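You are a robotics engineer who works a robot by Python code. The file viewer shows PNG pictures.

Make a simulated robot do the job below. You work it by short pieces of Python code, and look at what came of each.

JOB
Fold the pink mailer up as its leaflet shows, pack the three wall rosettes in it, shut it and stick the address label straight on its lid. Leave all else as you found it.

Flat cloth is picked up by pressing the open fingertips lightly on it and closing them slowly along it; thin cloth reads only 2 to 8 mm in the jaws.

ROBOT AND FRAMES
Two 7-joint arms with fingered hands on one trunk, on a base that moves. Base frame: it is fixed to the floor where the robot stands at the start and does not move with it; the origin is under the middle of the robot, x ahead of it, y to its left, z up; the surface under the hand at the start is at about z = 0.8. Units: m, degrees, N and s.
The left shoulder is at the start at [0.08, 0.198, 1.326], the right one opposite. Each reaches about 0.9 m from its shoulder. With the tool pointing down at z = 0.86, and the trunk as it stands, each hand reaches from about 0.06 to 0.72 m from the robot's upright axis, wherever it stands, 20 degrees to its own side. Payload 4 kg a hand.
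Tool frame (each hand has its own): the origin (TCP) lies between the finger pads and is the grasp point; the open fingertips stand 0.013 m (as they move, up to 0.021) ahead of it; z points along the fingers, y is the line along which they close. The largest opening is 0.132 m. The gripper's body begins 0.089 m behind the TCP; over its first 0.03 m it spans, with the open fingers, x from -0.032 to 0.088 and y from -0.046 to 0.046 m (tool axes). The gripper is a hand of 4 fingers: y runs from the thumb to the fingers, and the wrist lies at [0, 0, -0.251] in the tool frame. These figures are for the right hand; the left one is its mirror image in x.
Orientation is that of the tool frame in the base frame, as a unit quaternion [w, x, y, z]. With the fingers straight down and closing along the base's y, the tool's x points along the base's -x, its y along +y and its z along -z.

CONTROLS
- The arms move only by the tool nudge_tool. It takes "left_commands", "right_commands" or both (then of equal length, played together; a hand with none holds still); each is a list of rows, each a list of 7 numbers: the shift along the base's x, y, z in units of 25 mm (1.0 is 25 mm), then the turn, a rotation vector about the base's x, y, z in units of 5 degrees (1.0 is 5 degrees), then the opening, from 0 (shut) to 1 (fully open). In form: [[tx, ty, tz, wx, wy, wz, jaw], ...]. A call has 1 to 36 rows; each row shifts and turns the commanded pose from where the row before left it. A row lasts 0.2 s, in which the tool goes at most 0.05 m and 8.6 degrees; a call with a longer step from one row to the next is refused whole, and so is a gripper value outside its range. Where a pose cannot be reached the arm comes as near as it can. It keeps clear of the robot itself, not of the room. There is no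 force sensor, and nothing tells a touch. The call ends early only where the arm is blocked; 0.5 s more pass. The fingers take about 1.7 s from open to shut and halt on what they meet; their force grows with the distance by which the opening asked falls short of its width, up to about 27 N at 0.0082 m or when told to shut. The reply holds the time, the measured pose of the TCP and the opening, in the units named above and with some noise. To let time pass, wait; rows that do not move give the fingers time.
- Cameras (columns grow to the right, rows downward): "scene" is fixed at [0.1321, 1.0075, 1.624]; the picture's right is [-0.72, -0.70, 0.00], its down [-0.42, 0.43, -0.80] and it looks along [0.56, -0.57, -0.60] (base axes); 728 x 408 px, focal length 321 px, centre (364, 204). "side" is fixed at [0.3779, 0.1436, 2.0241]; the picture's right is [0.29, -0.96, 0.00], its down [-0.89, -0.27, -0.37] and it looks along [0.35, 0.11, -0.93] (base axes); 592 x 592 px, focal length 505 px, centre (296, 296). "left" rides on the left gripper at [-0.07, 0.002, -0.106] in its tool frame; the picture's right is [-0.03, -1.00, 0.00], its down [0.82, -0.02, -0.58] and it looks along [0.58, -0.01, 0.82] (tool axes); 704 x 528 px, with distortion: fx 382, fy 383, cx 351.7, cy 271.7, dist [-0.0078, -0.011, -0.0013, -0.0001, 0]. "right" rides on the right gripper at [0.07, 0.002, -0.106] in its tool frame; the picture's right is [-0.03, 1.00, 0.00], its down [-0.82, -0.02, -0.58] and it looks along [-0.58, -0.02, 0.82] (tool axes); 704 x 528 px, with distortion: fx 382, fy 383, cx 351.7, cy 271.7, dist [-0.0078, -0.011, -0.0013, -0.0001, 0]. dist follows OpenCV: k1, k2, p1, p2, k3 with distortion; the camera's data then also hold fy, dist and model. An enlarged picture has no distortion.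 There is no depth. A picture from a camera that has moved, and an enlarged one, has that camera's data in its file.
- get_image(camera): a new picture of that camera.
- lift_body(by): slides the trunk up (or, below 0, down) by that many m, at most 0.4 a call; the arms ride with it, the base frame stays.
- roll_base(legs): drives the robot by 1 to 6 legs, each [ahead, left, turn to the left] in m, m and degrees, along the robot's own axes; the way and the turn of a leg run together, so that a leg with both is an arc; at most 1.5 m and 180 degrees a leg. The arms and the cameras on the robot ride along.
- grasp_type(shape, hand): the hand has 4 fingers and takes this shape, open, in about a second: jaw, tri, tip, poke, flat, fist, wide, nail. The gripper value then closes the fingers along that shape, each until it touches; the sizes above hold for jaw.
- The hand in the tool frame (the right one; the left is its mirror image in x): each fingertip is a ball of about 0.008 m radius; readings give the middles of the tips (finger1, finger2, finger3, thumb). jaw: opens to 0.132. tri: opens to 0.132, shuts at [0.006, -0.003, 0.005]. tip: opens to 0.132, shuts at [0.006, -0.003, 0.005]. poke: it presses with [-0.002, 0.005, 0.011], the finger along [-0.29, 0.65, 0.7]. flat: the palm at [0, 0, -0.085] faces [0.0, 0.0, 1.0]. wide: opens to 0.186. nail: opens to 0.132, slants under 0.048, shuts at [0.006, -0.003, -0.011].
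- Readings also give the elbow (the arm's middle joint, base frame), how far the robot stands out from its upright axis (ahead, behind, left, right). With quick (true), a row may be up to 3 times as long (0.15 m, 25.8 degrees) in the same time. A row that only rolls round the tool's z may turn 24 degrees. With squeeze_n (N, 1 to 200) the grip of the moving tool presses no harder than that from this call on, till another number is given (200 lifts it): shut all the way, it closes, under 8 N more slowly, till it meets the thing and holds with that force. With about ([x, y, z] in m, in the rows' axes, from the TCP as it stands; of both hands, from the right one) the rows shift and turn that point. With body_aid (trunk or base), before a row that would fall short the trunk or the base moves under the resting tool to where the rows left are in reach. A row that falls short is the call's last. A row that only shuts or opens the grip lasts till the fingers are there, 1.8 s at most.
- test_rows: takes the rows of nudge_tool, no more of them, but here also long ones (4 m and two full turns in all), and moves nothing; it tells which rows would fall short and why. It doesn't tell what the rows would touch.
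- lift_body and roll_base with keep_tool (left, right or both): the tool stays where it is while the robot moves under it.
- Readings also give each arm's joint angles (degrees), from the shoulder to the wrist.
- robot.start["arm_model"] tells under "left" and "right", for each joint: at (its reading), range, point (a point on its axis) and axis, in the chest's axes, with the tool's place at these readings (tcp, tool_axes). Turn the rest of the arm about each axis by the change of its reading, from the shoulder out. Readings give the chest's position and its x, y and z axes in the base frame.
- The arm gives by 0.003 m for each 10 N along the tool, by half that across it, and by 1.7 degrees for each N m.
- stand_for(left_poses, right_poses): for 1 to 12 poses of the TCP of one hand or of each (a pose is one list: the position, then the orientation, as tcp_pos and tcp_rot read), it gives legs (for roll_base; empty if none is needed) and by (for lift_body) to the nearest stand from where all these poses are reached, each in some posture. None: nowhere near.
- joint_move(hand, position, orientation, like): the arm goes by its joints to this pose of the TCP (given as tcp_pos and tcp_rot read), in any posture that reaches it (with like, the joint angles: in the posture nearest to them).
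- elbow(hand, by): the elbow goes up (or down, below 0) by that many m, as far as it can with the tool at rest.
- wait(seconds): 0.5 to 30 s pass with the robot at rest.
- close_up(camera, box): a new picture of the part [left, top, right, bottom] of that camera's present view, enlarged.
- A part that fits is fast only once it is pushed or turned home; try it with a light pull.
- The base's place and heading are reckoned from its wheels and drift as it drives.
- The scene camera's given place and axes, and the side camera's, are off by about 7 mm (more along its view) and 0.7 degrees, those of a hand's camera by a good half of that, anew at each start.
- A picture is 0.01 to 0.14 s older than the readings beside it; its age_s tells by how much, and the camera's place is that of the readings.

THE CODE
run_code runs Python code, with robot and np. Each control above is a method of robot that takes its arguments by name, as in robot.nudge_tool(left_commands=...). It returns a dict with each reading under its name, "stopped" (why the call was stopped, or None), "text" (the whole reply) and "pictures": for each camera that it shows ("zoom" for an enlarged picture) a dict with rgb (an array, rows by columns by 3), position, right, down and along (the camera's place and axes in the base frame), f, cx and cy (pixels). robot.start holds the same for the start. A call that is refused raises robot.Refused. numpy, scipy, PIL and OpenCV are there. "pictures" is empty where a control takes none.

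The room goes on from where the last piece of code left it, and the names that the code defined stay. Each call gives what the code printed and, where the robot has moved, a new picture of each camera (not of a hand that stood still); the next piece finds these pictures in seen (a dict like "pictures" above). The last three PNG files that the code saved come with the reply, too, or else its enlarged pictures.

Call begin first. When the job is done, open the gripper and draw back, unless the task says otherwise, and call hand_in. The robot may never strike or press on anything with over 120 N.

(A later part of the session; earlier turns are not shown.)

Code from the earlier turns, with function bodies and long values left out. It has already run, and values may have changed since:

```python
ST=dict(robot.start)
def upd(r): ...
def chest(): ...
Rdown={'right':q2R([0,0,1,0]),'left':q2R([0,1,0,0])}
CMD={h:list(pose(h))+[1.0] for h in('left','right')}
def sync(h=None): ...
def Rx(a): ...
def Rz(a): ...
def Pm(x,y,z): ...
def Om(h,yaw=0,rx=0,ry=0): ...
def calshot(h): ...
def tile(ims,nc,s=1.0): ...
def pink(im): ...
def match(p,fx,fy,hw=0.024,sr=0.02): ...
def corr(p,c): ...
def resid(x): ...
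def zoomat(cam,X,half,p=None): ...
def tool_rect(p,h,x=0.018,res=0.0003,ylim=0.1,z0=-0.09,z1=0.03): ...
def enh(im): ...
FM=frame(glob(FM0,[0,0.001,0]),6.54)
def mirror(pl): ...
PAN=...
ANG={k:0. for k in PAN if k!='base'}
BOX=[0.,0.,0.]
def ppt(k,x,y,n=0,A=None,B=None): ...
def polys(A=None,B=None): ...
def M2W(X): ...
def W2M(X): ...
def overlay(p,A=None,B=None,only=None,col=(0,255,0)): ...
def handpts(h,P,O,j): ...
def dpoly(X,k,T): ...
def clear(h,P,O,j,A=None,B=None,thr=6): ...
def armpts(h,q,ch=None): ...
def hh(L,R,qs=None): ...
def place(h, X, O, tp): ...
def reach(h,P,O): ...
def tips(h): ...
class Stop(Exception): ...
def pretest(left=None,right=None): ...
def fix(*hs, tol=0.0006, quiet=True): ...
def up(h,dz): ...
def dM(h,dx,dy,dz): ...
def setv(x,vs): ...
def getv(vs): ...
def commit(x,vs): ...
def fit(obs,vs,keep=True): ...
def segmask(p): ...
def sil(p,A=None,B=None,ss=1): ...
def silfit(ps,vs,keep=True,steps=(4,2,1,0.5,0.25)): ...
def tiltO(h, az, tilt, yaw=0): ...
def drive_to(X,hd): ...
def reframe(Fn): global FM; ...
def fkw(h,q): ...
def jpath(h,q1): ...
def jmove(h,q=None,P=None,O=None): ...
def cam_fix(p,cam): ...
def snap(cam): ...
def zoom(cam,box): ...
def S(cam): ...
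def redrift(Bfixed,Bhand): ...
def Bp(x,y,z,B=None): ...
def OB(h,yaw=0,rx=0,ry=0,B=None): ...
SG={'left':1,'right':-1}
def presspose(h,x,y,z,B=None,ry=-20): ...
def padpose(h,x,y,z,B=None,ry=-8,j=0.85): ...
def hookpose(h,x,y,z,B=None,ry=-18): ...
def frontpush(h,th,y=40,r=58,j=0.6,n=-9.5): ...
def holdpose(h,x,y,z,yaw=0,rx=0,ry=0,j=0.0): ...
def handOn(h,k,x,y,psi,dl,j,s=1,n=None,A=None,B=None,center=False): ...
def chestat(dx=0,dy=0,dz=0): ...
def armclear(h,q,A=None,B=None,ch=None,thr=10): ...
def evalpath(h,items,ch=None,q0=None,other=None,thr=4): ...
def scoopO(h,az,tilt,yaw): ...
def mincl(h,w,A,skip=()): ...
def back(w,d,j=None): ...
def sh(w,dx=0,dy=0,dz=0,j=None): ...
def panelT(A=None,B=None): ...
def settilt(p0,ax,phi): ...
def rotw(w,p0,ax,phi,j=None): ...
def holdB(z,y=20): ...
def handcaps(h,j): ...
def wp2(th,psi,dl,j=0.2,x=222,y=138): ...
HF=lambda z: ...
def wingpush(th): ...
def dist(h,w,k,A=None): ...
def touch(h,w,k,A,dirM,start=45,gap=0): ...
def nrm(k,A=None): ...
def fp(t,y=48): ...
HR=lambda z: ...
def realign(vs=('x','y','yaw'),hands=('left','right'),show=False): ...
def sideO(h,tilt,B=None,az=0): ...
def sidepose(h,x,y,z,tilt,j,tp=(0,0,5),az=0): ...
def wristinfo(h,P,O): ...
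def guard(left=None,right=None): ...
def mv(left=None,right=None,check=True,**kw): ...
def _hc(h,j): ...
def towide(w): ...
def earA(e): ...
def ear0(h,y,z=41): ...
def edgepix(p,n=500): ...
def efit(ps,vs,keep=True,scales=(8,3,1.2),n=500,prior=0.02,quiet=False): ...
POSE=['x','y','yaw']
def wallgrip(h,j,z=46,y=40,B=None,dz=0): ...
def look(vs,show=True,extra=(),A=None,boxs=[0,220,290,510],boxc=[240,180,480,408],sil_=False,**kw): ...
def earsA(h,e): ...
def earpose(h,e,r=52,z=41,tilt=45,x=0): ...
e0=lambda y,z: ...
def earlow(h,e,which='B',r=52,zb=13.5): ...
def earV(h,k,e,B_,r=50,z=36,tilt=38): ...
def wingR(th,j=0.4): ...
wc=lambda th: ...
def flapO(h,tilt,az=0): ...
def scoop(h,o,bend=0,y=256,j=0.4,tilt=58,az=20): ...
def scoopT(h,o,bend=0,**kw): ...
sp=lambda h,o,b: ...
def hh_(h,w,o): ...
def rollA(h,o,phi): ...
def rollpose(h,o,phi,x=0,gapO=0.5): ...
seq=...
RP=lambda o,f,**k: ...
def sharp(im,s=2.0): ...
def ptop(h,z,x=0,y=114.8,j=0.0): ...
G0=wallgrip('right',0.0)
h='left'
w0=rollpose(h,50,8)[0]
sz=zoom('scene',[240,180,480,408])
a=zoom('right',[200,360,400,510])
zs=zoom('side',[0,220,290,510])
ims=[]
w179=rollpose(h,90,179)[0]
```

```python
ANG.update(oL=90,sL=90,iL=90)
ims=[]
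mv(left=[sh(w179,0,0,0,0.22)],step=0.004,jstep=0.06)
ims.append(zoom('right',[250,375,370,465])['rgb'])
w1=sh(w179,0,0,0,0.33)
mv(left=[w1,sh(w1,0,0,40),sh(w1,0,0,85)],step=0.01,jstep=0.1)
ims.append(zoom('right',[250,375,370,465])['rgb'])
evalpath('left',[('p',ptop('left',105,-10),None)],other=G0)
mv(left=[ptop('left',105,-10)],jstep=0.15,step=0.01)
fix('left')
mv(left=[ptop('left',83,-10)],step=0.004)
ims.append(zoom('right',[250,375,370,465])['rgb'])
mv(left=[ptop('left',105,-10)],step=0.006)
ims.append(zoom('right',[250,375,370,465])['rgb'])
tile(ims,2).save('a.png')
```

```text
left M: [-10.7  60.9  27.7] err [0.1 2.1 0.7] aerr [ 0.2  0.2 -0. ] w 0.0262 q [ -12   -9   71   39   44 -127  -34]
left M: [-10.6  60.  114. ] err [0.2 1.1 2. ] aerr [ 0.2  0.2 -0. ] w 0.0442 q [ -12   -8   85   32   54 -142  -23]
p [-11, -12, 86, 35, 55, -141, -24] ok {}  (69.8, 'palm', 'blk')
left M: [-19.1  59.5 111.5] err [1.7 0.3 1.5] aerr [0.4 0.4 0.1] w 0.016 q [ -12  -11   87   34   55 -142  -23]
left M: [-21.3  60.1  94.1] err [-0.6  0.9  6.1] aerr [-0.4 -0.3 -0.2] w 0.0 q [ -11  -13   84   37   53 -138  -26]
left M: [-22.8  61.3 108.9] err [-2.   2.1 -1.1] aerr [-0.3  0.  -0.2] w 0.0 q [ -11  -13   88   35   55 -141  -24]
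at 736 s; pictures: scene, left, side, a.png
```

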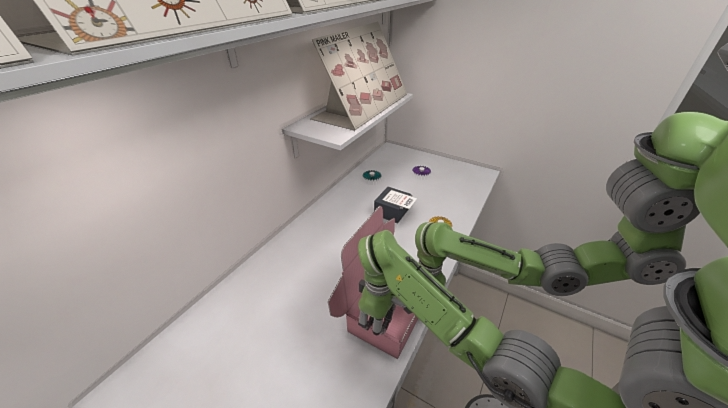

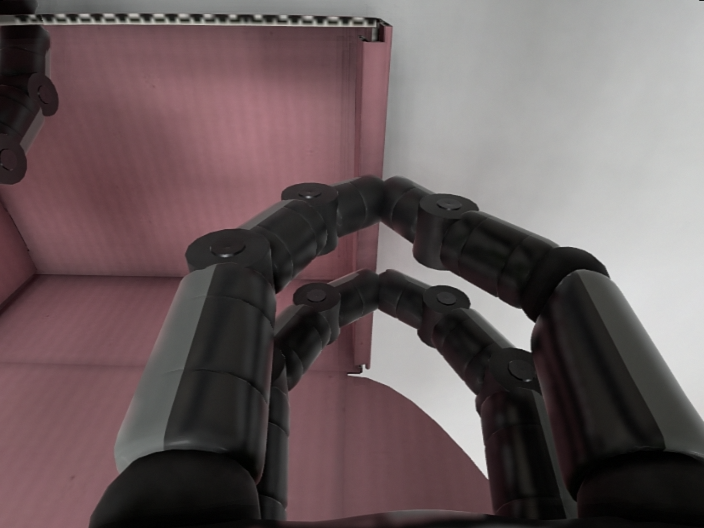

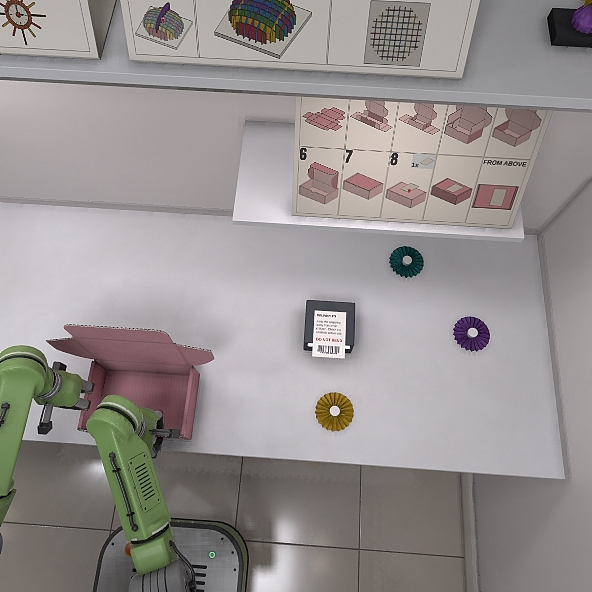

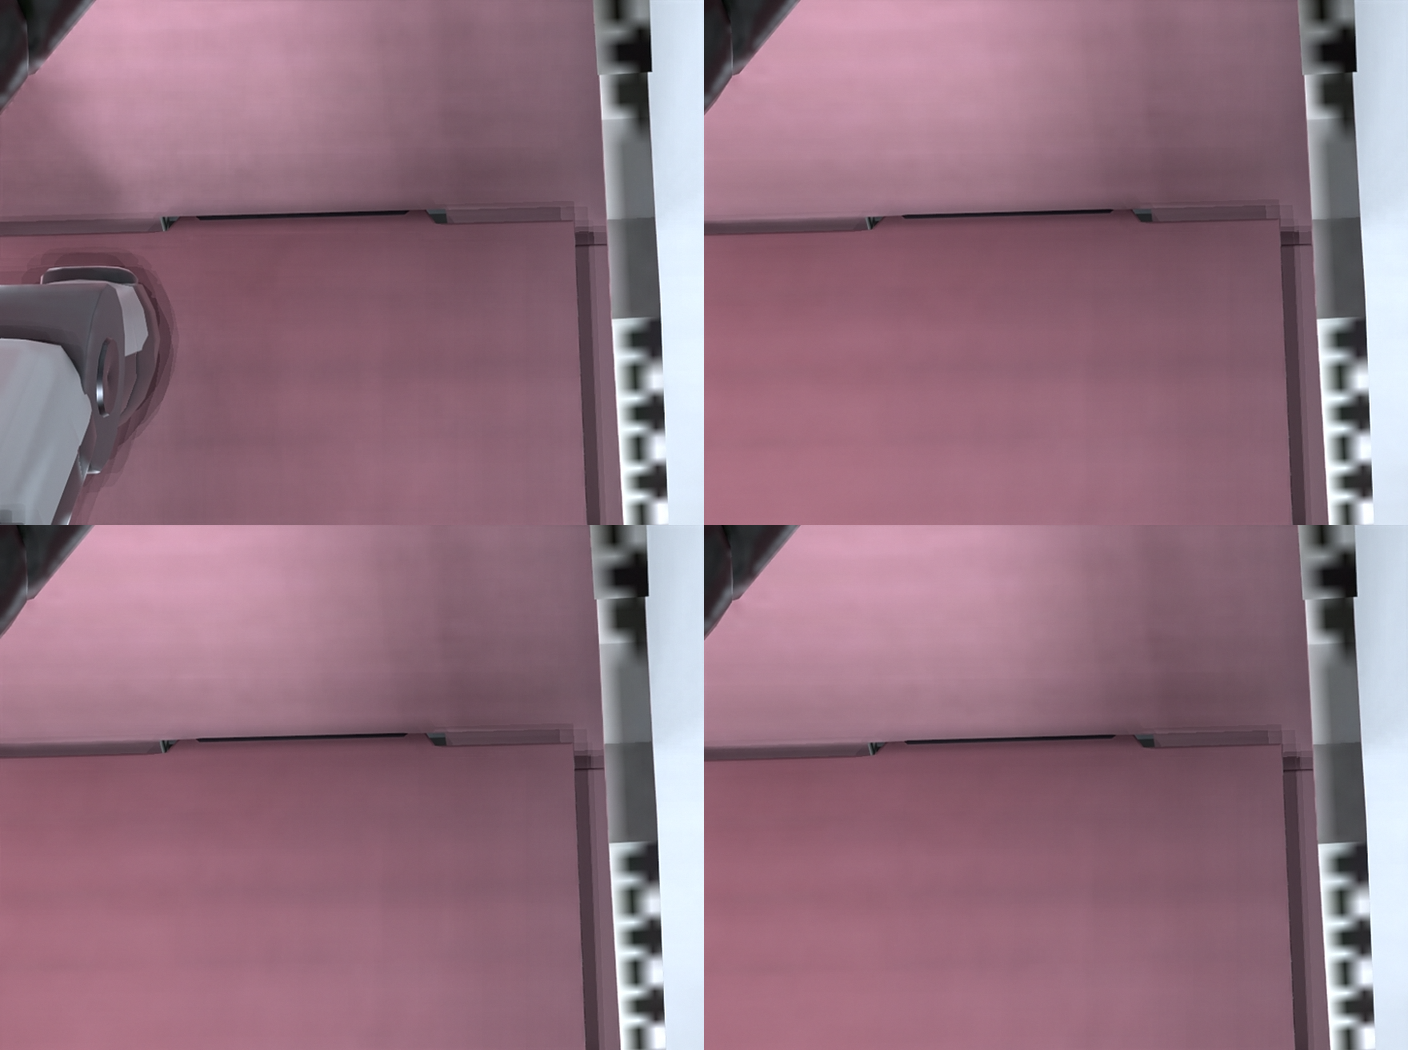

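```python
for k in ['lid','wR','tuck','F','B']: print(k,np.round(PAN[k][-1] if isinstance(PAN[k],(tuple,list)) and not np.isscalar(PAN[k][0]) and False else 0),PAN[k])
```

```text
lid 0 ('B', (154, 0), (0, -1, 0), [(154, -107), (154, 107), (303.5, 107), (303.5, -107)])
wR 0 ('lid', (0, -107), (-1, 0, 0), [(156, -107), (160, -124), (169, -139), (190, -157), (220, -175), (273, -175), (297, -107)])
tuck 0 ('lid', (303.5, 0), (0, -1, 0), [(303.5, -102.5), (303.5, 102.5), (359, 102.5), (370, 98), (375, 87), (375, -87), (370, -98), (359, -102.5)])
F 0 ('base', (-77, 0), (0, 1, 0), [(-77, -114.7), (-77, 114.7), (-153.5, 114.7), (-153.5, -114.7)])
B 0 ('base', (77, 0), (0, -1, 0), [(77, -114.7), (77, 114.7), (154, 114.7), (154, -114.7)])
at 736 s; pictures: none, as the robot has not moved
```

```python
def lidgrip(h,j,y=0,u=301,tilt=3,dz=0,A=None):
    O=OB(h,-90*SG[h],0,-tilt); X=ppt('lid',u,y,0,A)+[0,0,dz]
    return (place(h,X,O,(0,0,5)),O,j)
def wingO(h,tilt=85,az=0): return FM[1]@Rz(BOX[2]+az*SG[h])@Rx(-tilt*SG[h])@Rz(90*SG[h])@Rdown[h]
def wscoop(h,th,r=55,j=0.7,az=None,tilt=85,u=246,n=-9.5):
    K='w'+h[0].upper(); A={K:th}
    az=np.interp(th,[0,90,130],[0,5,20]) if az is None else az
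    O=wingO(h,tilt,az); yb=(FM[1].T@O)[0,1]   # which side is the back pair
    s=1 if yb>0 else -1
    return (place(h,ppt(K,u,(107+r)*SG[h],n,A),O,(0,s*(8+66*j),5)),O,j),A
c,Rc=chest()
for dz in [0.05,0.12]:
    ch=(c+[0,0,dz],Rc); print('trunk',dz)
    evalpath('left',[('pre',(Pm(-40,80,250),OB('left',-45,0,-15),0.3),None),('above',lidgrip('left',0.3,dz=95,tilt=10),None),('grip',lidgrip('left',0.3),None),('shut',lidgrip('left',0.0),None)],ch=ch,thr=12)
    evalpath('right',[(th,*wscoop('right',th)) for th in [0,20,45,70,90,110,125,132]],ch=ch,other=lidgrip('left',0.0),thr=8)
print((FM[1].T@wingO('right')).round(2))
```

```text
trunk 0.05
pre [-11, -28, 94, 62, 58, -149, -65] ok {}  
above [-22, 34, 62, 30, 62, -155, -94] ok {}  
grip [-21, 34, 47, 34, 58, -146, -100] ok {}  
shut [-21, 34, 47, 34, 58, -146, -100] ok {'lid': ('tip+-', -1.6), 'tuck': ('tip+-', -1.5)}  
0 [25, 76, -25, 3, 122, -137, 11] E8 {'wR': ('tip++', -1.6)}  (131.1, 'tip+-', 'tip++')
20 [26, 75, -25, 3, 124, -139, 12] E23 {'wR': ('tip++', -2.0)}  (130.5, 'tip++', 'tip++')
45 [26, 73, -25, 3, 125, -141, 12] E44 {'wR': ('tip++', -2.2)}  (123.8, 'tip++', 'tip++')
70 [24, 71, -25, 3, 126, -140, 11] E63 {'wR': ('tip++', -2.0)}  (111.4, 'tip++', 'tip++')
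90 [22, 70, -25, 3, 127, -138, 9] E75 {'wR': ('tip++', -1.6)}  (97.8, 'tip++', 'tip++')
110 [20, 68, -25, 3, 127, -130, 2] E99 {'wR': ('tip++', -1.0)}  (81.8, 'tip++', 'tip++')
125 [18, 66, -25, 3, 129, -124, -3] E114 {'wR': ('tip++', -0.6)}  (68.8, 'tip++', 'tip++')
132 [17, 65, -25, 3, 130, -122, -5] E118 {'wR': ('tip++', -0.4)}  (62.7, 'tip++', 'tip++')
trunk 0.12
pre [-11, -29, 80, 70, 48, -136, -74] ok {}  
above [-22, 26, 58, 35, 51, -142, -104] ok {}  
grip [-21, 30, 43, 34, 47, -131, -111] ok {}  
shut [-21, 30, 43, 34, 47, -131, -111] ok {'lid': ('tip+-', -1.6), 'tuck': ('tip+-', -1.5)}  
0 [25, 53, -12, 19, 124, -137, 18] E12 {'wR': ('tip++', -1.6)}  (131.1, 'tip+-', 'tip++')
20 [26, 61, -18, 10, 121, -135, 10] ok {'wR': ('tip++', -2.0)}  (130.5, 'tip++', 'tip++')
45 [26, 68, -25, 3, 117, -131, 0] E11 {'wR': ('tip++', -2.2)}  (123.8, 'tip++', 'tip++')
70 [25, 66, -25, 3, 119, -131, -1] E29 {'wR': ('tip++', -2.0)}  (111.4, 'tip++', 'tip++')
90 [23, 65, -25, 3, 119, -129, -3] E40 {'wR': ('tip++', -1.6)}  (97.8, 'tip++', 'tip++')
110 [21, 62, -25, 3, 122, -123, -8] E63 {'wR': ('tip++', -1.0)}  (81.8, 'tip++', 'tip++')
125 [18, 60, -25, 3, 125, -117, -12] E76 {'wR': ('tip++', -0.6)}  (68.8, 'tip++', 'tip++')
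132 [17, 60, -25, 3, 127, -115, -14] E80 {'wR': ('tip++', -0.4)}  (62.7, 'tip++', 'tip++')
[[-0.    1.   -0.  ]
 [ 0.09  0.    1.  ]
 [ 1.    0.   -0.09]]
at 736 s; pictures: none, as the robot has not moved
```

```python
def wscoop(h,th,r=56,j=0.6,az=None,tilt=58,u=255,n=-9.5):
    K='w'+h[0].upper(); A={K:th}
    az=np.interp(th,[0,60,90,130],[5,8,12,22]) if az is None else az
    O=wingO(h,tilt,az); Ol=FM[1].T@O
    s=1 if Ol[0,1]>0 else -1; sx=18 if Ol[2,0]>0 else -18
    return (place(h,ppt(K,u,(107+r)*SG[h],n,A),O,(sx,s*(8+66*j),5)),O,j),A
for dz in [0.05,0.1]:
  for tl in [50,62]:
    ch=(c+[0,0,dz],Rc); print('trunk',dz,tl)
    evalpath('right',[(th,*wscoop('right',th,tilt=tl)) for th in [0,20,45,70,90,110,125,132]],ch=ch,other=lidgrip('left',0.0),thr=8)
```

```text
trunk 0.05 50
0 [18, 43, -24, 146, 162, -163, -171] E395 {'wR': ('tip++', 0.0)}  (136.1, 'tip+-', 'tip++')
20 [19, 42, -24, 146, 162, -163, -171] E385 {'wR': ('tip++', -0.0)}  (135.3, 'tip++', 'tip++')
45 [17, 40, -24, 146, 160, -163, -171] E371 {'wR': ('tip++', -0.0)}  (128.3, 'tip++', 'tip++')
70 [13, 37, -24, 146, 155, -163, -171] E357 {'wR': ('tip++', -0.0)}  (115.7, 'tip++', 'tip++')
90 [8, 34, -24, 146, 146, -163, -171] E346 {'wR': ('tip++', -0.0)}  (102.0, 'tip++', 'tip++')
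110 [-1, 31, -24, 146, 131, -163, -171] E330 {'wR': ('tip++', -0.0)}  (86.2, 'tip++', 'tip++')
125 [-8, 29, -24, 146, 121, -163, -171] E318 {'wR': ('tip++', -0.0)}  (73.5, 'tip++', 'tip++')
132 [-10, 29, -24, 146, 118, -163, -171] E314 {'wR': ('tip++', -0.0)}  (67.6, 'tip++', 'tip++')
trunk 0.05 62
0 [19, 43, -25, 146, 158, -163, -171] E389 {'wR': ('tip++', 0.0)}  (136.1, 'tip+-', 'tip++')
20 [19, 43, -25, 146, 160, -163, -171] E380 {'wR': ('tip++', 0.0)}  (135.3, 'tip++', 'tip++')
45 [19, 43, -25, 146, 161, -163, -171] E367 {'wR': ('tip++', -0.0)}  (128.3, 'tip++', 'tip++')
70 [16, 42, -25, 146, 159, -163, -171] E354 {'wR': ('tip++', 0.0)}  (115.7, 'tip++', 'tip++')
90 [13, 41, -25, 146, 154, -163, -171] E343 {'wR': ('tip++', -0.0)}  (102.0, 'tip++', 'tip++')
110 [4, 22, -5, 138, 137, -163, -171] E338 {'wR': ('tip++', 0.0)}  (86.2, 'tip++', 'tip++')
125 [-3, 20, -5, 138, 126, -163, -171] E331 {'wR': ('tip++', -0.0)}  (73.5, 'tip++', 'tip++')
132 [-6, 20, -5, 138, 122, -163, -171] E329 {'wR': ('tip++', -0.0)}  (67.6, 'tip++', 'tip++')
trunk 0.1 50
0 [14, 37, -25, 146, 150, -163, -171] E426 {'wR': ('tip++', 0.0)}  (136.1, 'tip+-', 'tip++')
20 [14, 37, -25, 146, 151, -163, -171] E417 {'wR': ('tip++', -0.0)}  (135.3, 'tip++', 'tip++')
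45 [12, 37, -25, 146, 150, -163, -171] E404 {'wR': ('tip++', -0.0)}  (128.3, 'tip++', 'tip++')
70 [8, 36, -25, 146, 145, -163, -171] E389 {'wR': ('tip++', -0.0)}  (115.7, 'tip++', 'tip++')
90 [-1, 19, -5, 137, 132, -163, -171] E378 {'wR': ('tip++', -0.0)}  (102.0, 'tip++', 'tip++')
110 [-12, 15, -5, 138, 114, -163, -171] E362 {'wR': ('tip++', -0.0)}  (86.2, 'tip++', 'tip++')
125 [-19, 14, -5, 138, 104, -163, -171] E348 {'wR': ('tip++', -0.0)}  (73.5, 'tip++', 'tip++')
132 [-20, 14, -5, 138, 102, -163, -171] E342 {'wR': ('tip++', -0.0)}  (67.6, 'tip++', 'tip++')
trunk 0.1 62
0 [19, 37, -19, 146, 160, -163, -171] E421 {'wR': ('tip++', 0.0)}  (136.1, 'tip+-', 'tip++')
20 [19, 36, -19, 146, 160, -163, -171] E411 {'wR': ('tip++', 0.0)}  (135.3, 'tip++', 'tip++')
45 [18, 34, -19, 146, 159, -163, -171] E399 {'wR': ('tip++', -0.0)}  (128.3, 'tip++', 'tip++')
70 [14, 31, -19, 146, 153, -163, -171] E385 {'wR': ('tip++', 0.0)}  (115.7, 'tip++', 'tip++')
90 [9, 29, -19, 146, 145, -163, -171] E374 {'wR': ('tip++', -0.0)}  (102.0, 'tip++', 'tip++')
110 [0, 26, -19, 146, 131, -163, -171] E360 {'wR': ('tip++', 0.0)}  (86.2, 'tip++', 'tip++')
125 [-7, 24, -19, 146, 120, -163, -171] E350 {'wR': ('tip++', -0.0)}  (73.5, 'tip++', 'tip++')
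132 [-9, 24, -19, 146, 117, -163, -171] E347 {'wR': ('tip++', -0.0)}  (67.6, 'tip++', 'tip++')
at 736 s; pictures: none, as the robot has not moved
```

```python
for dz in [0.05,0.1]:
  for tl in [50,62]:
    ch=(c+[0,0,dz],Rc); print('trunk',dz,tl)
    evalpath('right',[(th,*wscoop('right',th,tilt=tl)) for th in [0,45,90,110,132]],ch=ch,other=lidgrip('left',0.0),thr=8,q0=[20,0,60,20,90,-130,30])
```

```text
trunk 0.05 50
0 [20, 8, 68, 17, 97, -131, 41] ok {'wR': ('tip++', 0.0)}  (136.1, 'tip+-', 'tip++')
45 [21, -10, 82, 23, 98, -131, 44] ok {'wR': ('tip++', -0.0)}  (128.3, 'tip++', 'tip++')
90 [17, -27, 91, 34, 93, -123, 46] ok {'wR': ('tip++', -0.0)}  (102.0, 'tip++', 'tip++')
110 [14, -34, 93, 41, 88, -114, 47] ok {'wR': ('tip++', -0.0)}  (86.2, 'tip++', 'tip++')
132 [9, -38, 92, 45, 81, -105, 49] ok {'wR': ('tip++', -0.0)}  (67.6, 'tip++', 'tip++')
trunk 0.05 62
0 [23, 12, 61, 12, 107, -131, 35] ok {'wR': ('tip++', 0.0)}  (136.1, 'tip+-', 'tip++')
45 [24, -6, 77, 17, 108, -131, 38] ok {'wR': ('tip++', -0.0)}  (128.3, 'tip++', 'tip++')
90 [21, -24, 88, 27, 103, -121, 38] ok {'wR': ('tip++', -0.0)}  (102.0, 'tip++', 'tip++')
110 [18, -33, 90, 34, 98, -111, 37] ok {'wR': ('tip++', 0.0)}  (86.2, 'tip++', 'tip++')
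132 [13, -38, 91, 40, 92, -100, 37] ok {'wR': ('tip++', -0.0)}  (67.6, 'tip++', 'tip++')
trunk 0.1 50
0 [20, 10, 59, 19, 92, -125, 33] ok {'wR': ('tip++', 0.0)}  (136.1, 'tip+-', 'tip++')
45 [21, -8, 73, 26, 94, -126, 37] ok {'wR': ('tip++', -0.0)}  (128.3, 'tip++', 'tip++')
90 [17, -24, 82, 36, 90, -118, 39] ok {'wR': ('tip++', -0.0)}  (102.0, 'tip++', 'tip++')
110 [14, -31, 83, 42, 85, -109, 41] ok {'wR': ('tip++', -0.0)}  (86.2, 'tip++', 'tip++')
132 [9, -34, 83, 46, 80, -100, 43] ok {'wR': ('tip++', -0.0)}  (67.6, 'tip++', 'tip++')
trunk 0.1 62
0 [23, 16, 50, 13, 103, -125, 26] ok {'wR': ('tip++', 0.0)}  (136.1, 'tip+-', 'tip++')
45 [24, -3, 67, 18, 104, -126, 30] ok {'wR': ('tip++', -0.0)}  (128.3, 'tip++', 'tip++')
90 [21, -21, 78, 28, 101, -117, 31] ok {'wR': ('tip++', -0.0)}  (102.0, 'tip++', 'tip++')
110 [18, -29, 81, 34, 96, -108, 31] ok {'wR': ('tip++', 0.0)}  (86.2, 'tip++', 'tip++')
132 [13, -34, 82, 39, 91, -97, 31] ok {'wR': ('tip++', -0.0)}  (67.6, 'tip++', 'tip++')
at 736 s; pictures: none, as the robot has not moved
```

```python
mv(right=[wallgrip('right',0.0),wallgrip('right',0.25)],jstep=0.08)
mv(right=[wallgrip('right',0.25,dz=55)],step=0.012)
upd(robot.lift_body(by=0.1)); upd(robot.wait(seconds=1)); sync(); print(ST['chest position'],ST['trunk travel left (down, up)'])
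w0=wscoop('right',0)[0]
Ra=(Pm(-70,-220,190),OB('right',20,-15,0)@np.eye(3),0.4)
Ra=(Pm(-70,-220,190),FM[1]@Rx(20)@Rz(20)@Rdown['right'],0.4)
Rb=(Pm(-10,-310,195),FM[1]@Rx(45)@Rz(-45)@Rdown['right'],0.6)
Rc_=sh(w0,14,-75,15)
evalpath('right',[('a',Ra,None),('b',Rb,None),('c',Rc_,None),('d',sh(w0,14,0,0),None)],thr=25)
mv(right=[Ra,Rb,Rc_],step=0.025,astep=8)
ps=look(list(POSE)+['B','lid','tuck','wL','wR'],prior=0.5)
```

```text
right M: [-87.6 -96.6  50.6] err [ 1.2 -0.9 -0.4] aerr [0.  0.3 0.1] w 0.0331 q [ -23  -23   76   56   54 -140 -103]
right M: [-88.6 -95.7 104.6] err [ 0.3  0.  -1.4] aerr [0.  0.2 0.1] w 0.0337 q [ -23  -25   88   50   61 -149  -96]
[-0.0437, 0.4283, 1.3632] [-0.775, 0.065]
a [9, -31, 93, 45, 74, -139, -58] ok {}  
b [29, 8, 77, 3, 94, -139, -14] ok {}  
c [29, 31, 43, 4, 100, -130, 24] ok {}  
d [22, 19, 54, 8, 97, -122, 25] ok {'wR': ('tip++', 16.3)}  
right M: [  53.2 -302.   181.8] err [0.3 1.1 1.4] aerr [-0.1  0.1  0.1] w 0.0775 q [  29   29   51    1  102 -133   28]
{'x': -12.7, 'y': -56.3, 'yaw': 1.0, 'B': 85.9, 'lid': 0.8, 'tuck': 1.4, 'wL': 2.6, 'wR': 4.1} median px 0.47
at 748 s; pictures: scene, right, left, side, a.png
```

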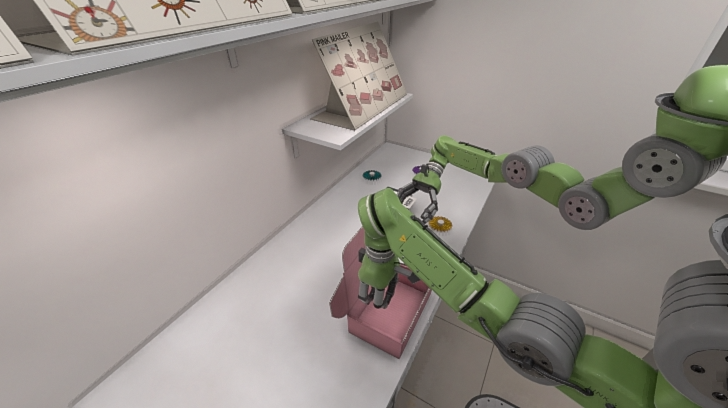

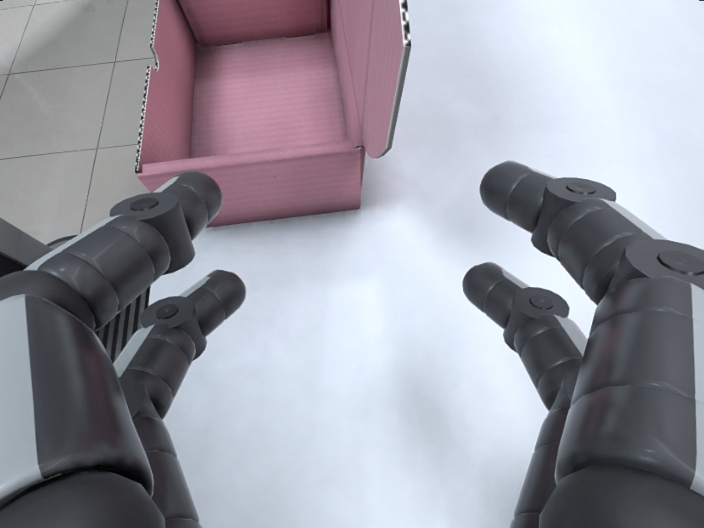

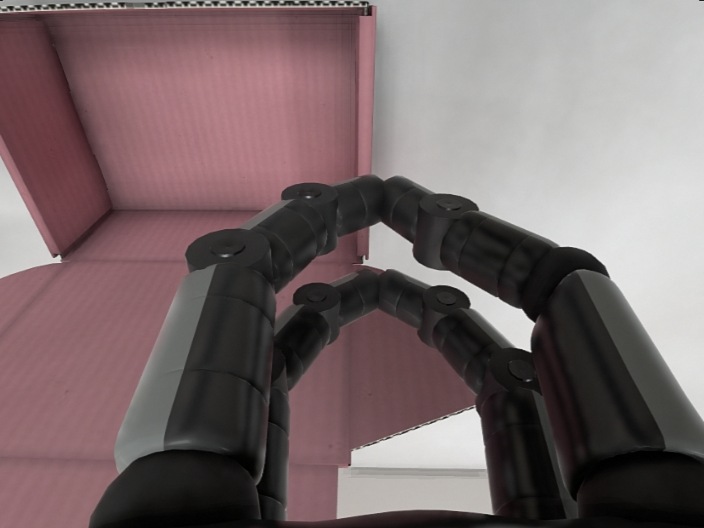

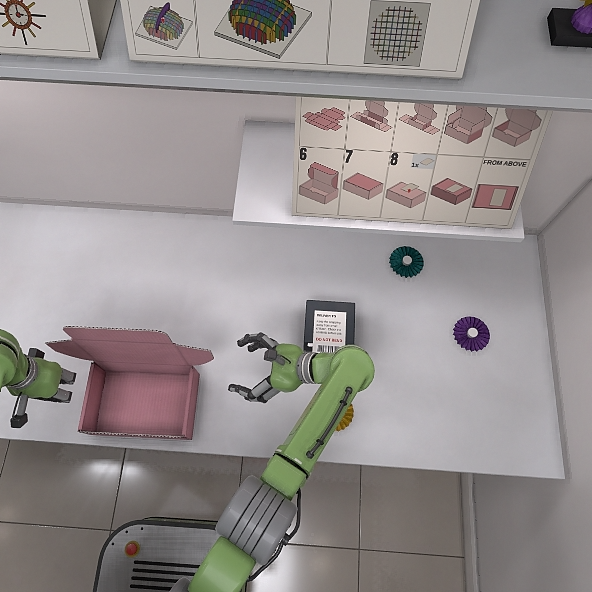

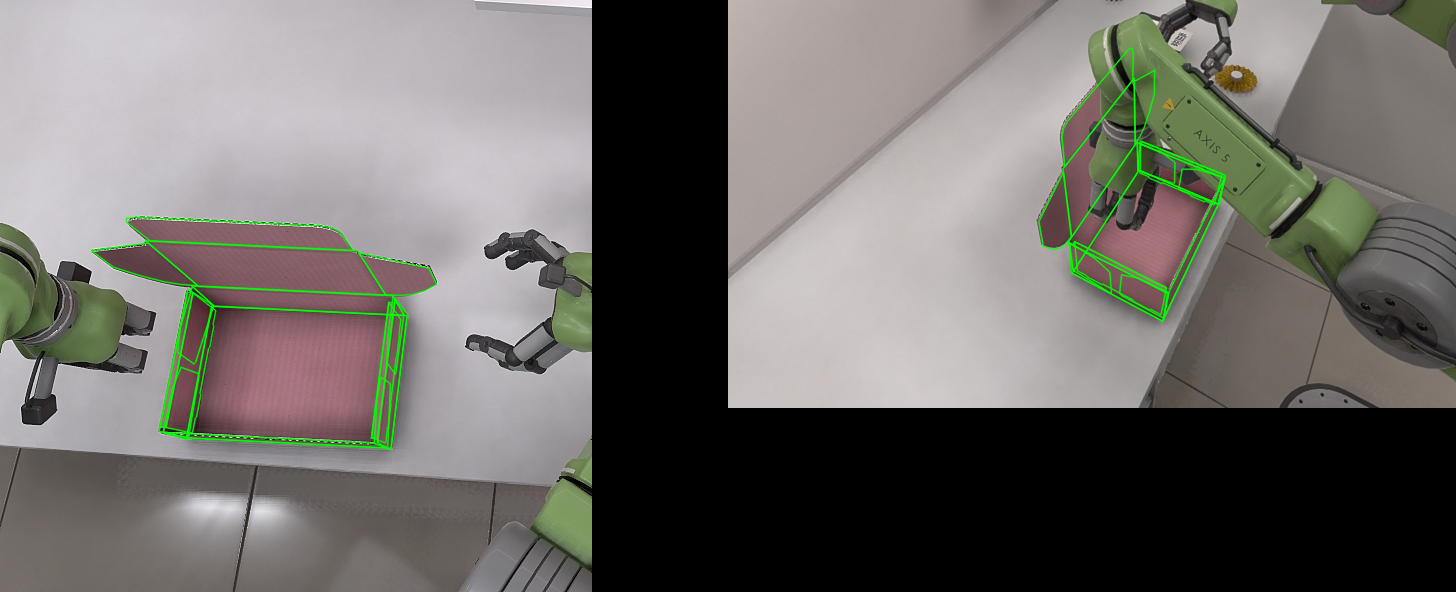

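```python
a=zoom('right',[90,0,330,180]); b=zoom('scene',[330,270,450,360]); c_=zoom('left',[0,0,400,300])
tile([a['rgb'],b['rgb'],c_['rgb']],2).save('a.png')
```

```text
at 748 s; pictures: a.png
```

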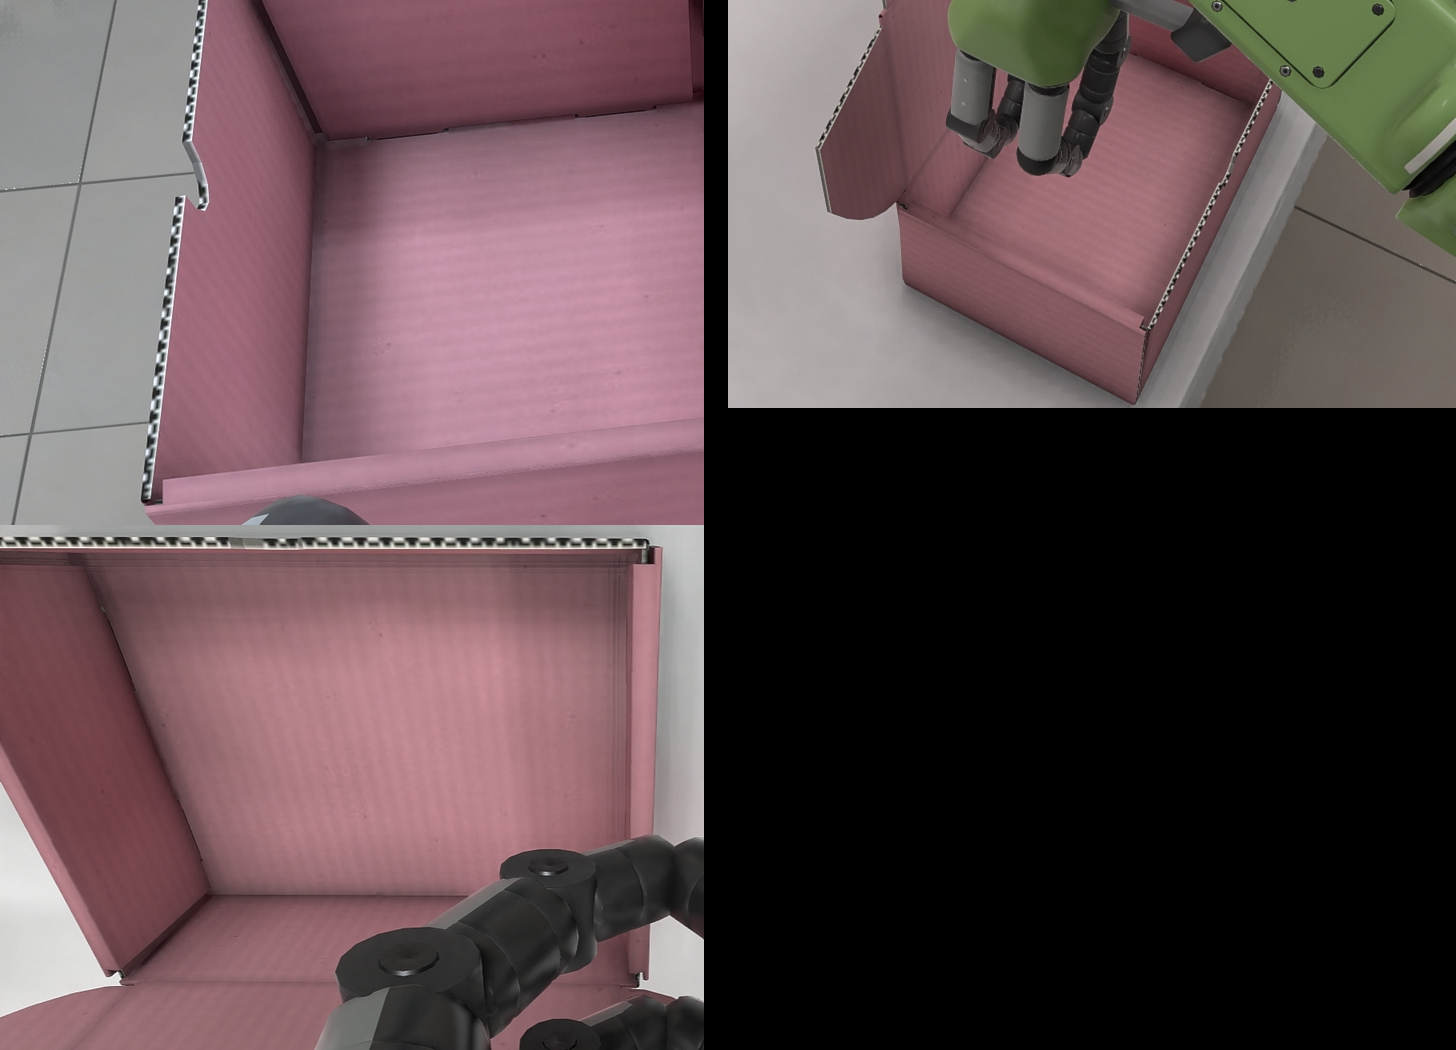

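```python
ANG.update(B=88,lid=-1.3,tuck=1.4,F=89)
La=(Pm(-35,50,260),OB('left',-40,0,-12),0.3)
Lb=(Pm(-10,-10,325),OB('left',-80,0,-15),0.35)
Lc=lidgrip('left',0.35,y=-15,dz=98,tilt=10)
Ld=lidgrip('left',0.35,y=-15,dz=40,tilt=5)
evalpath('left',[('a',La,None),('b',Lb,None),('c',Lc,None),('d',Ld,None),('e',lidgrip('left',0.35,y=-15),None)],thr=25)
print(W2M(Lc[0]), Lc[0]-0.251*Lc[1][:,2])
mv(left=[La,Lb,Lc],step=0.025,astep=8)
fix('left')
```

```text
a [-15, -23, 92, 56, 59, -150, -55] ok {}  
b [-22, -6, 90, 48, 66, -162, -78] ok {}  
c [-24, 31, 58, 36, 62, -156, -91] ok {}  
d [-23, 32, 49, 38, 60, -151, -95] ok {'tuck': ('tip+-', 20.0)}  
e [-23, 33, 41, 40, 57, -146, -99] ok {'lid': ('tip++', 21.4), 'tuck': ('prox--', 17.7)}  
[ 74.785  -69.8317 327.9334] [0.5048 0.5305 1.3751]
left M: [ 78.2 -71.1 325.1] err [ 3.4 -1.3 -2.8] aerr [-0.2 -0.1  0. ] w 0.0454 q [ -24   29   65   28   55 -146  -98]
at 754 s; pictures: scene, left, side
```

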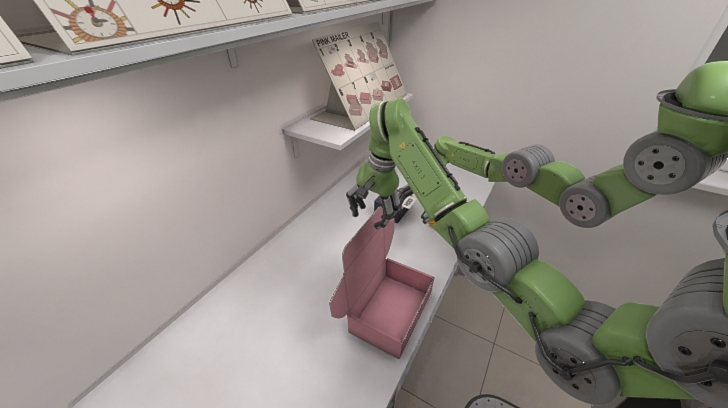

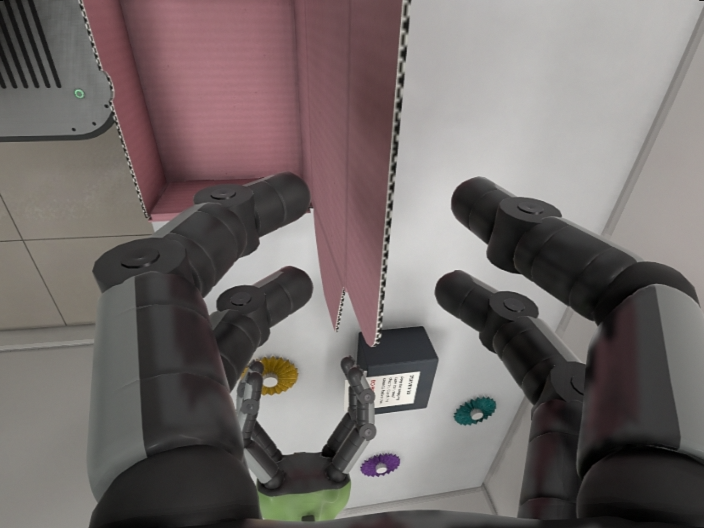

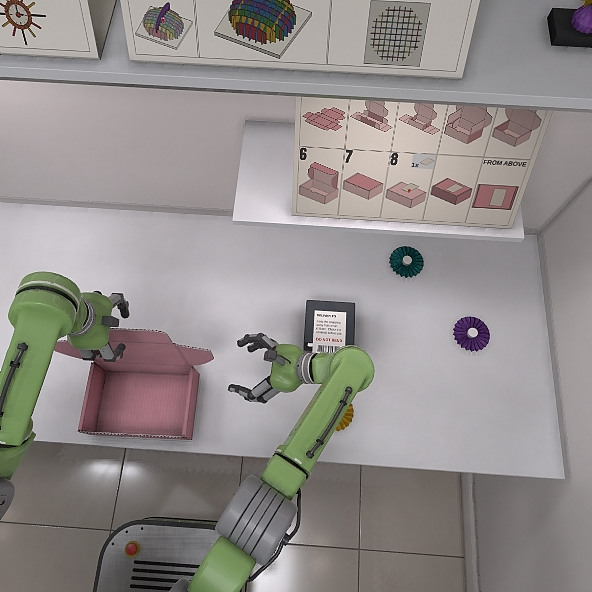

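```python
Le=lidgrip('left',0.35,y=-15,u=298,tilt=0)
print(clear('left',*Le,thr=15))
mv(left=[lidgrip('left',0.35,y=-15,dz=40,tilt=3),Le],step=0.012)
fix('left')
GL=lidgrip('left',0.0,y=-15,u=298,tilt=0)
mv(left=[GL],jstep=0.08)
mv(left=[sh(GL,0,0,-2)],step=0.002)
w0=wscoop('right',4)[0]
mv(right=[sh(w0,14,0,0)],step=0.012)
fix('right')
mv(right=[wscoop('right',t)[0] for t in (4,12,22,32,42)],step=0.006)
ANG['wR']=42
zs=zoom('side',[0,220,290,510]); sz=zoom('scene',[240,160,480,388])
tile([overlay(zs),overlay(sz)],2).save('a.png')
```

```text
{}
left M: [ 72.6 -70.5 229.1] err [-2.9 -0.7  2.1] aerr [ 0.2  0.1 -0. ] w 0.0454 q [ -23   32   51   26   52 -138 -104]
left M: [ 73.9 -69.  226.3] err [-1.6  0.8 -0.7] aerr [0.2 0.5 0.1] w 0.0121 q [ -23   33   50   25   52 -138 -104]
left M: [ 73.8 -70.  225.8] err [-1.7 -0.2  0.8] aerr [ 0.   0.5 -0. ] w 0.0122 q [ -23   33   49   25   52 -137 -105]
right M: [  46.3 -227.3  168.3] err [-0.3  1.2  2.2] aerr [-0.3  0.2  0. ] w 0.0775 q [  22   13   59   13  102 -128   33]
right M: [  -1.8 -219.   167.9] err [ 2.  -0.  -0.3] aerr [ 0.1 -0.2  0.1] w 0.0793 q [  24   -5   75   18  104 -130   36]
at 766 s; pictures: scene, right, left, side, a.png
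```

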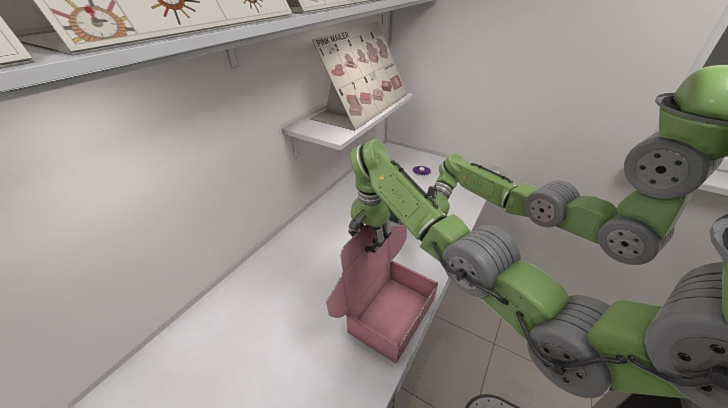

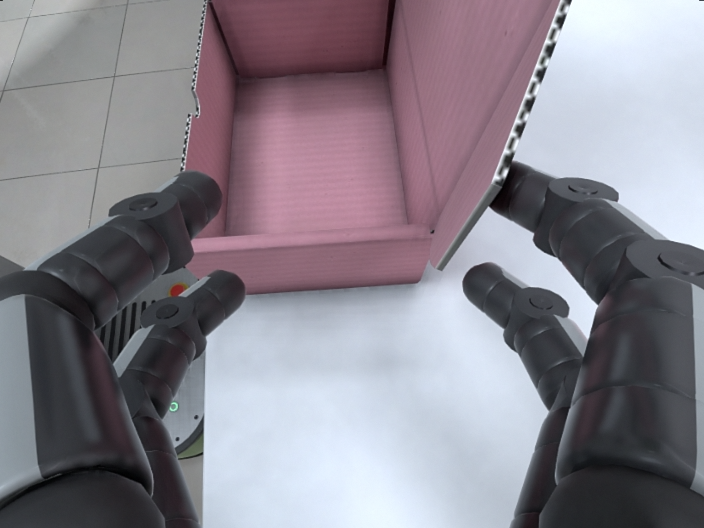

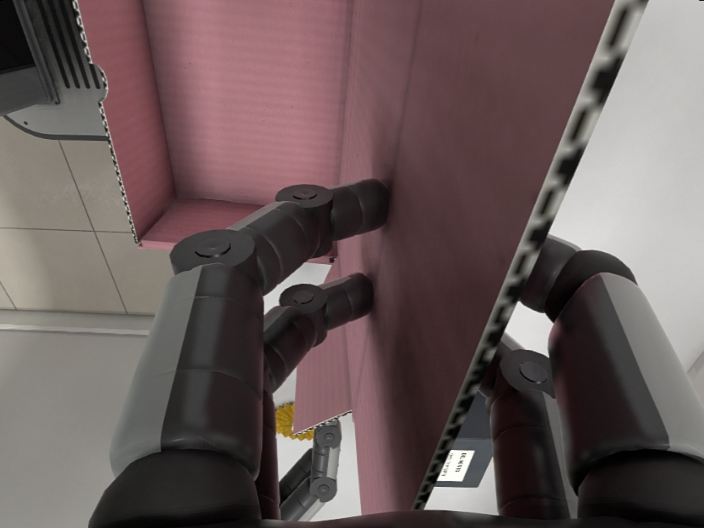

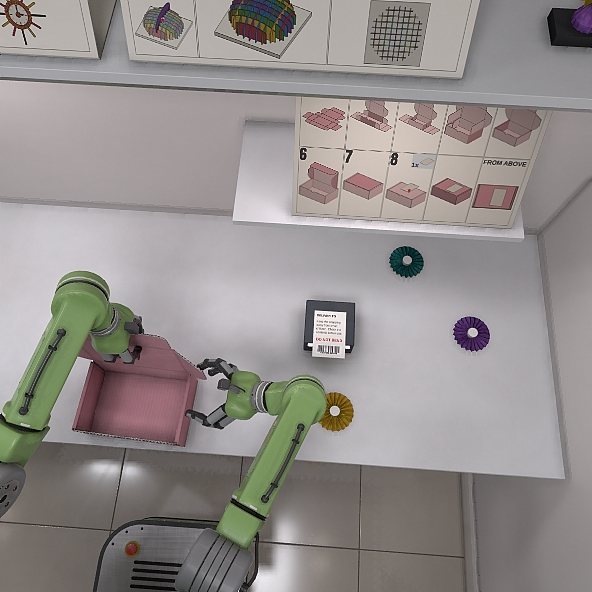

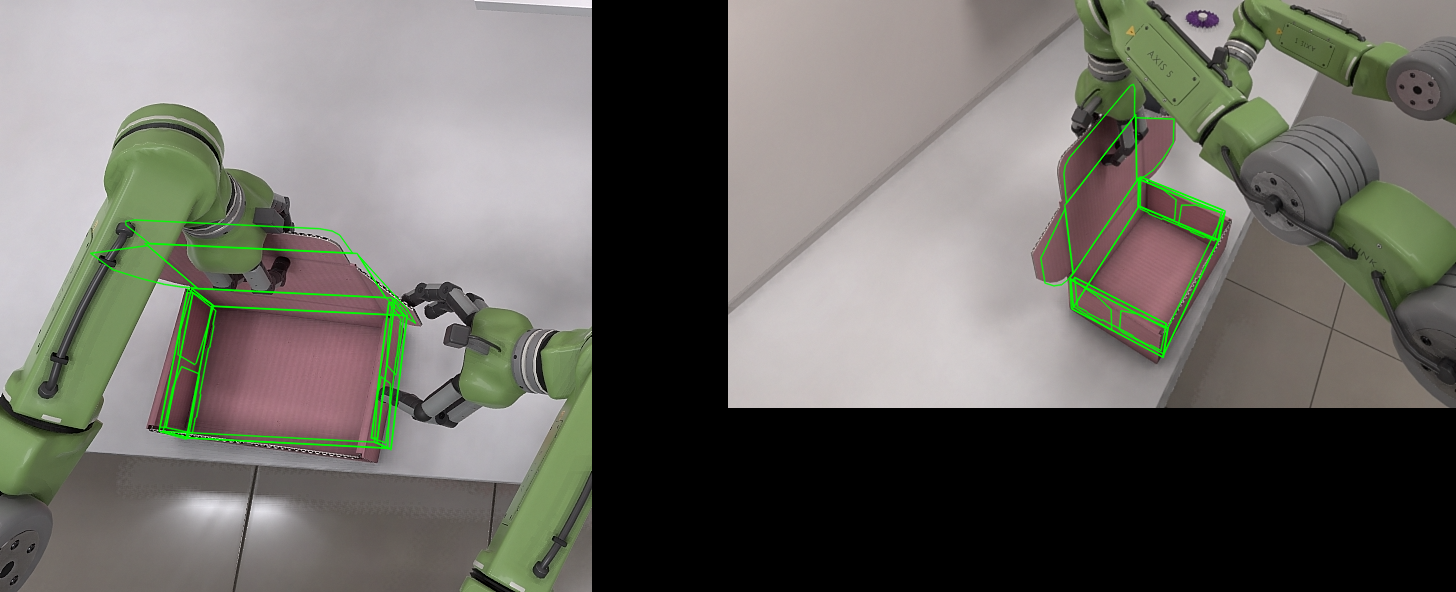

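```python
B0=list(BOX); print(B0)
BOX[2]-=5; BOX[0]-=4; BOX[1]+=8
ps=look(list(POSE)+['lid','wR'],prior=0.3,show=False,boxc=[240,160,480,388],extra=['right'])
tile([overlay(p) for p in ps],2).save('a.png')
print(dist('right',tuple(CMD['right']),'wR',None))
```

```text
[-12.735385995820733, -56.29883921464356, 0.961773376087702]
{'x': -18.5, 'y': -48.3, 'yaw': -3.6, 'lid': -3.7, 'wR': 25.3} median px 0.55
(np.float64(-2.4684696289529544), 'tip++')
at 766 s; pictures: a.png
```

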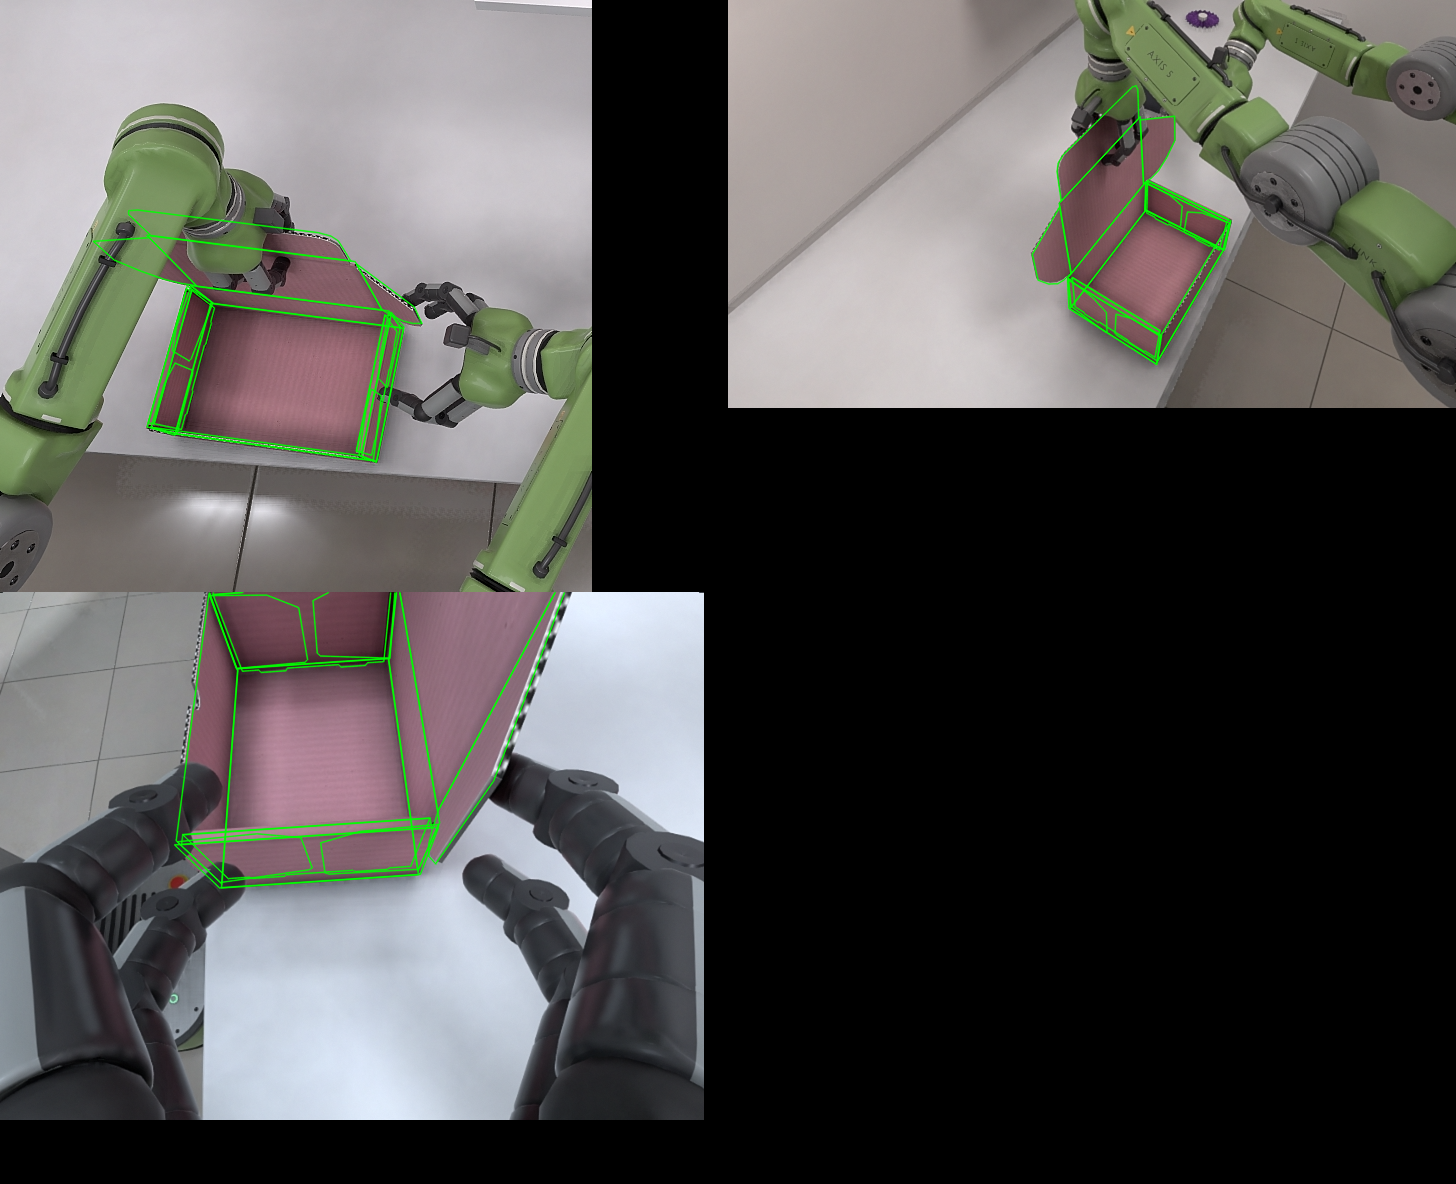

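```python
mv(left=[sh(GL,0,0,-7)],step=0.002)
mv(right=[wscoop('right',t,r=55)[0] for t in (30,40,50,60,70)],step=0.006)
ANG['wR']=65
ps=look(list(POSE)+['lid','wR'],prior=0.3,show=False,boxc=[240,160,480,388],extra=['right'])
tile([overlay(p) for p in (ps[0],ps[2])],2).save('a.png')
print(dist('right',tuple(CMD['right']),'wR',None))
```

```text
left M: [ 75.8 -68.8 225.6] err [0.3 1.  5.6] aerr [-0.1  0.2 -0.3] w 0.0125 q [ -22   34   51   22   52 -136 -106]
right M: [ -33.9 -187.8  172.7] err [1.2 0.3 1.8] aerr [0.1 0.2 0.1] w 0.0784 q [  22  -27   87   30   99 -121   38]
{'x': -17.9, 'y': -47.9, 'yaw': -3.3, 'lid': -4.1, 'wR': 72.0} median px 0.67
(np.float64(1.9637717399013752), 'tip++')
at 770 s; pictures: scene, right, side, a.png
```

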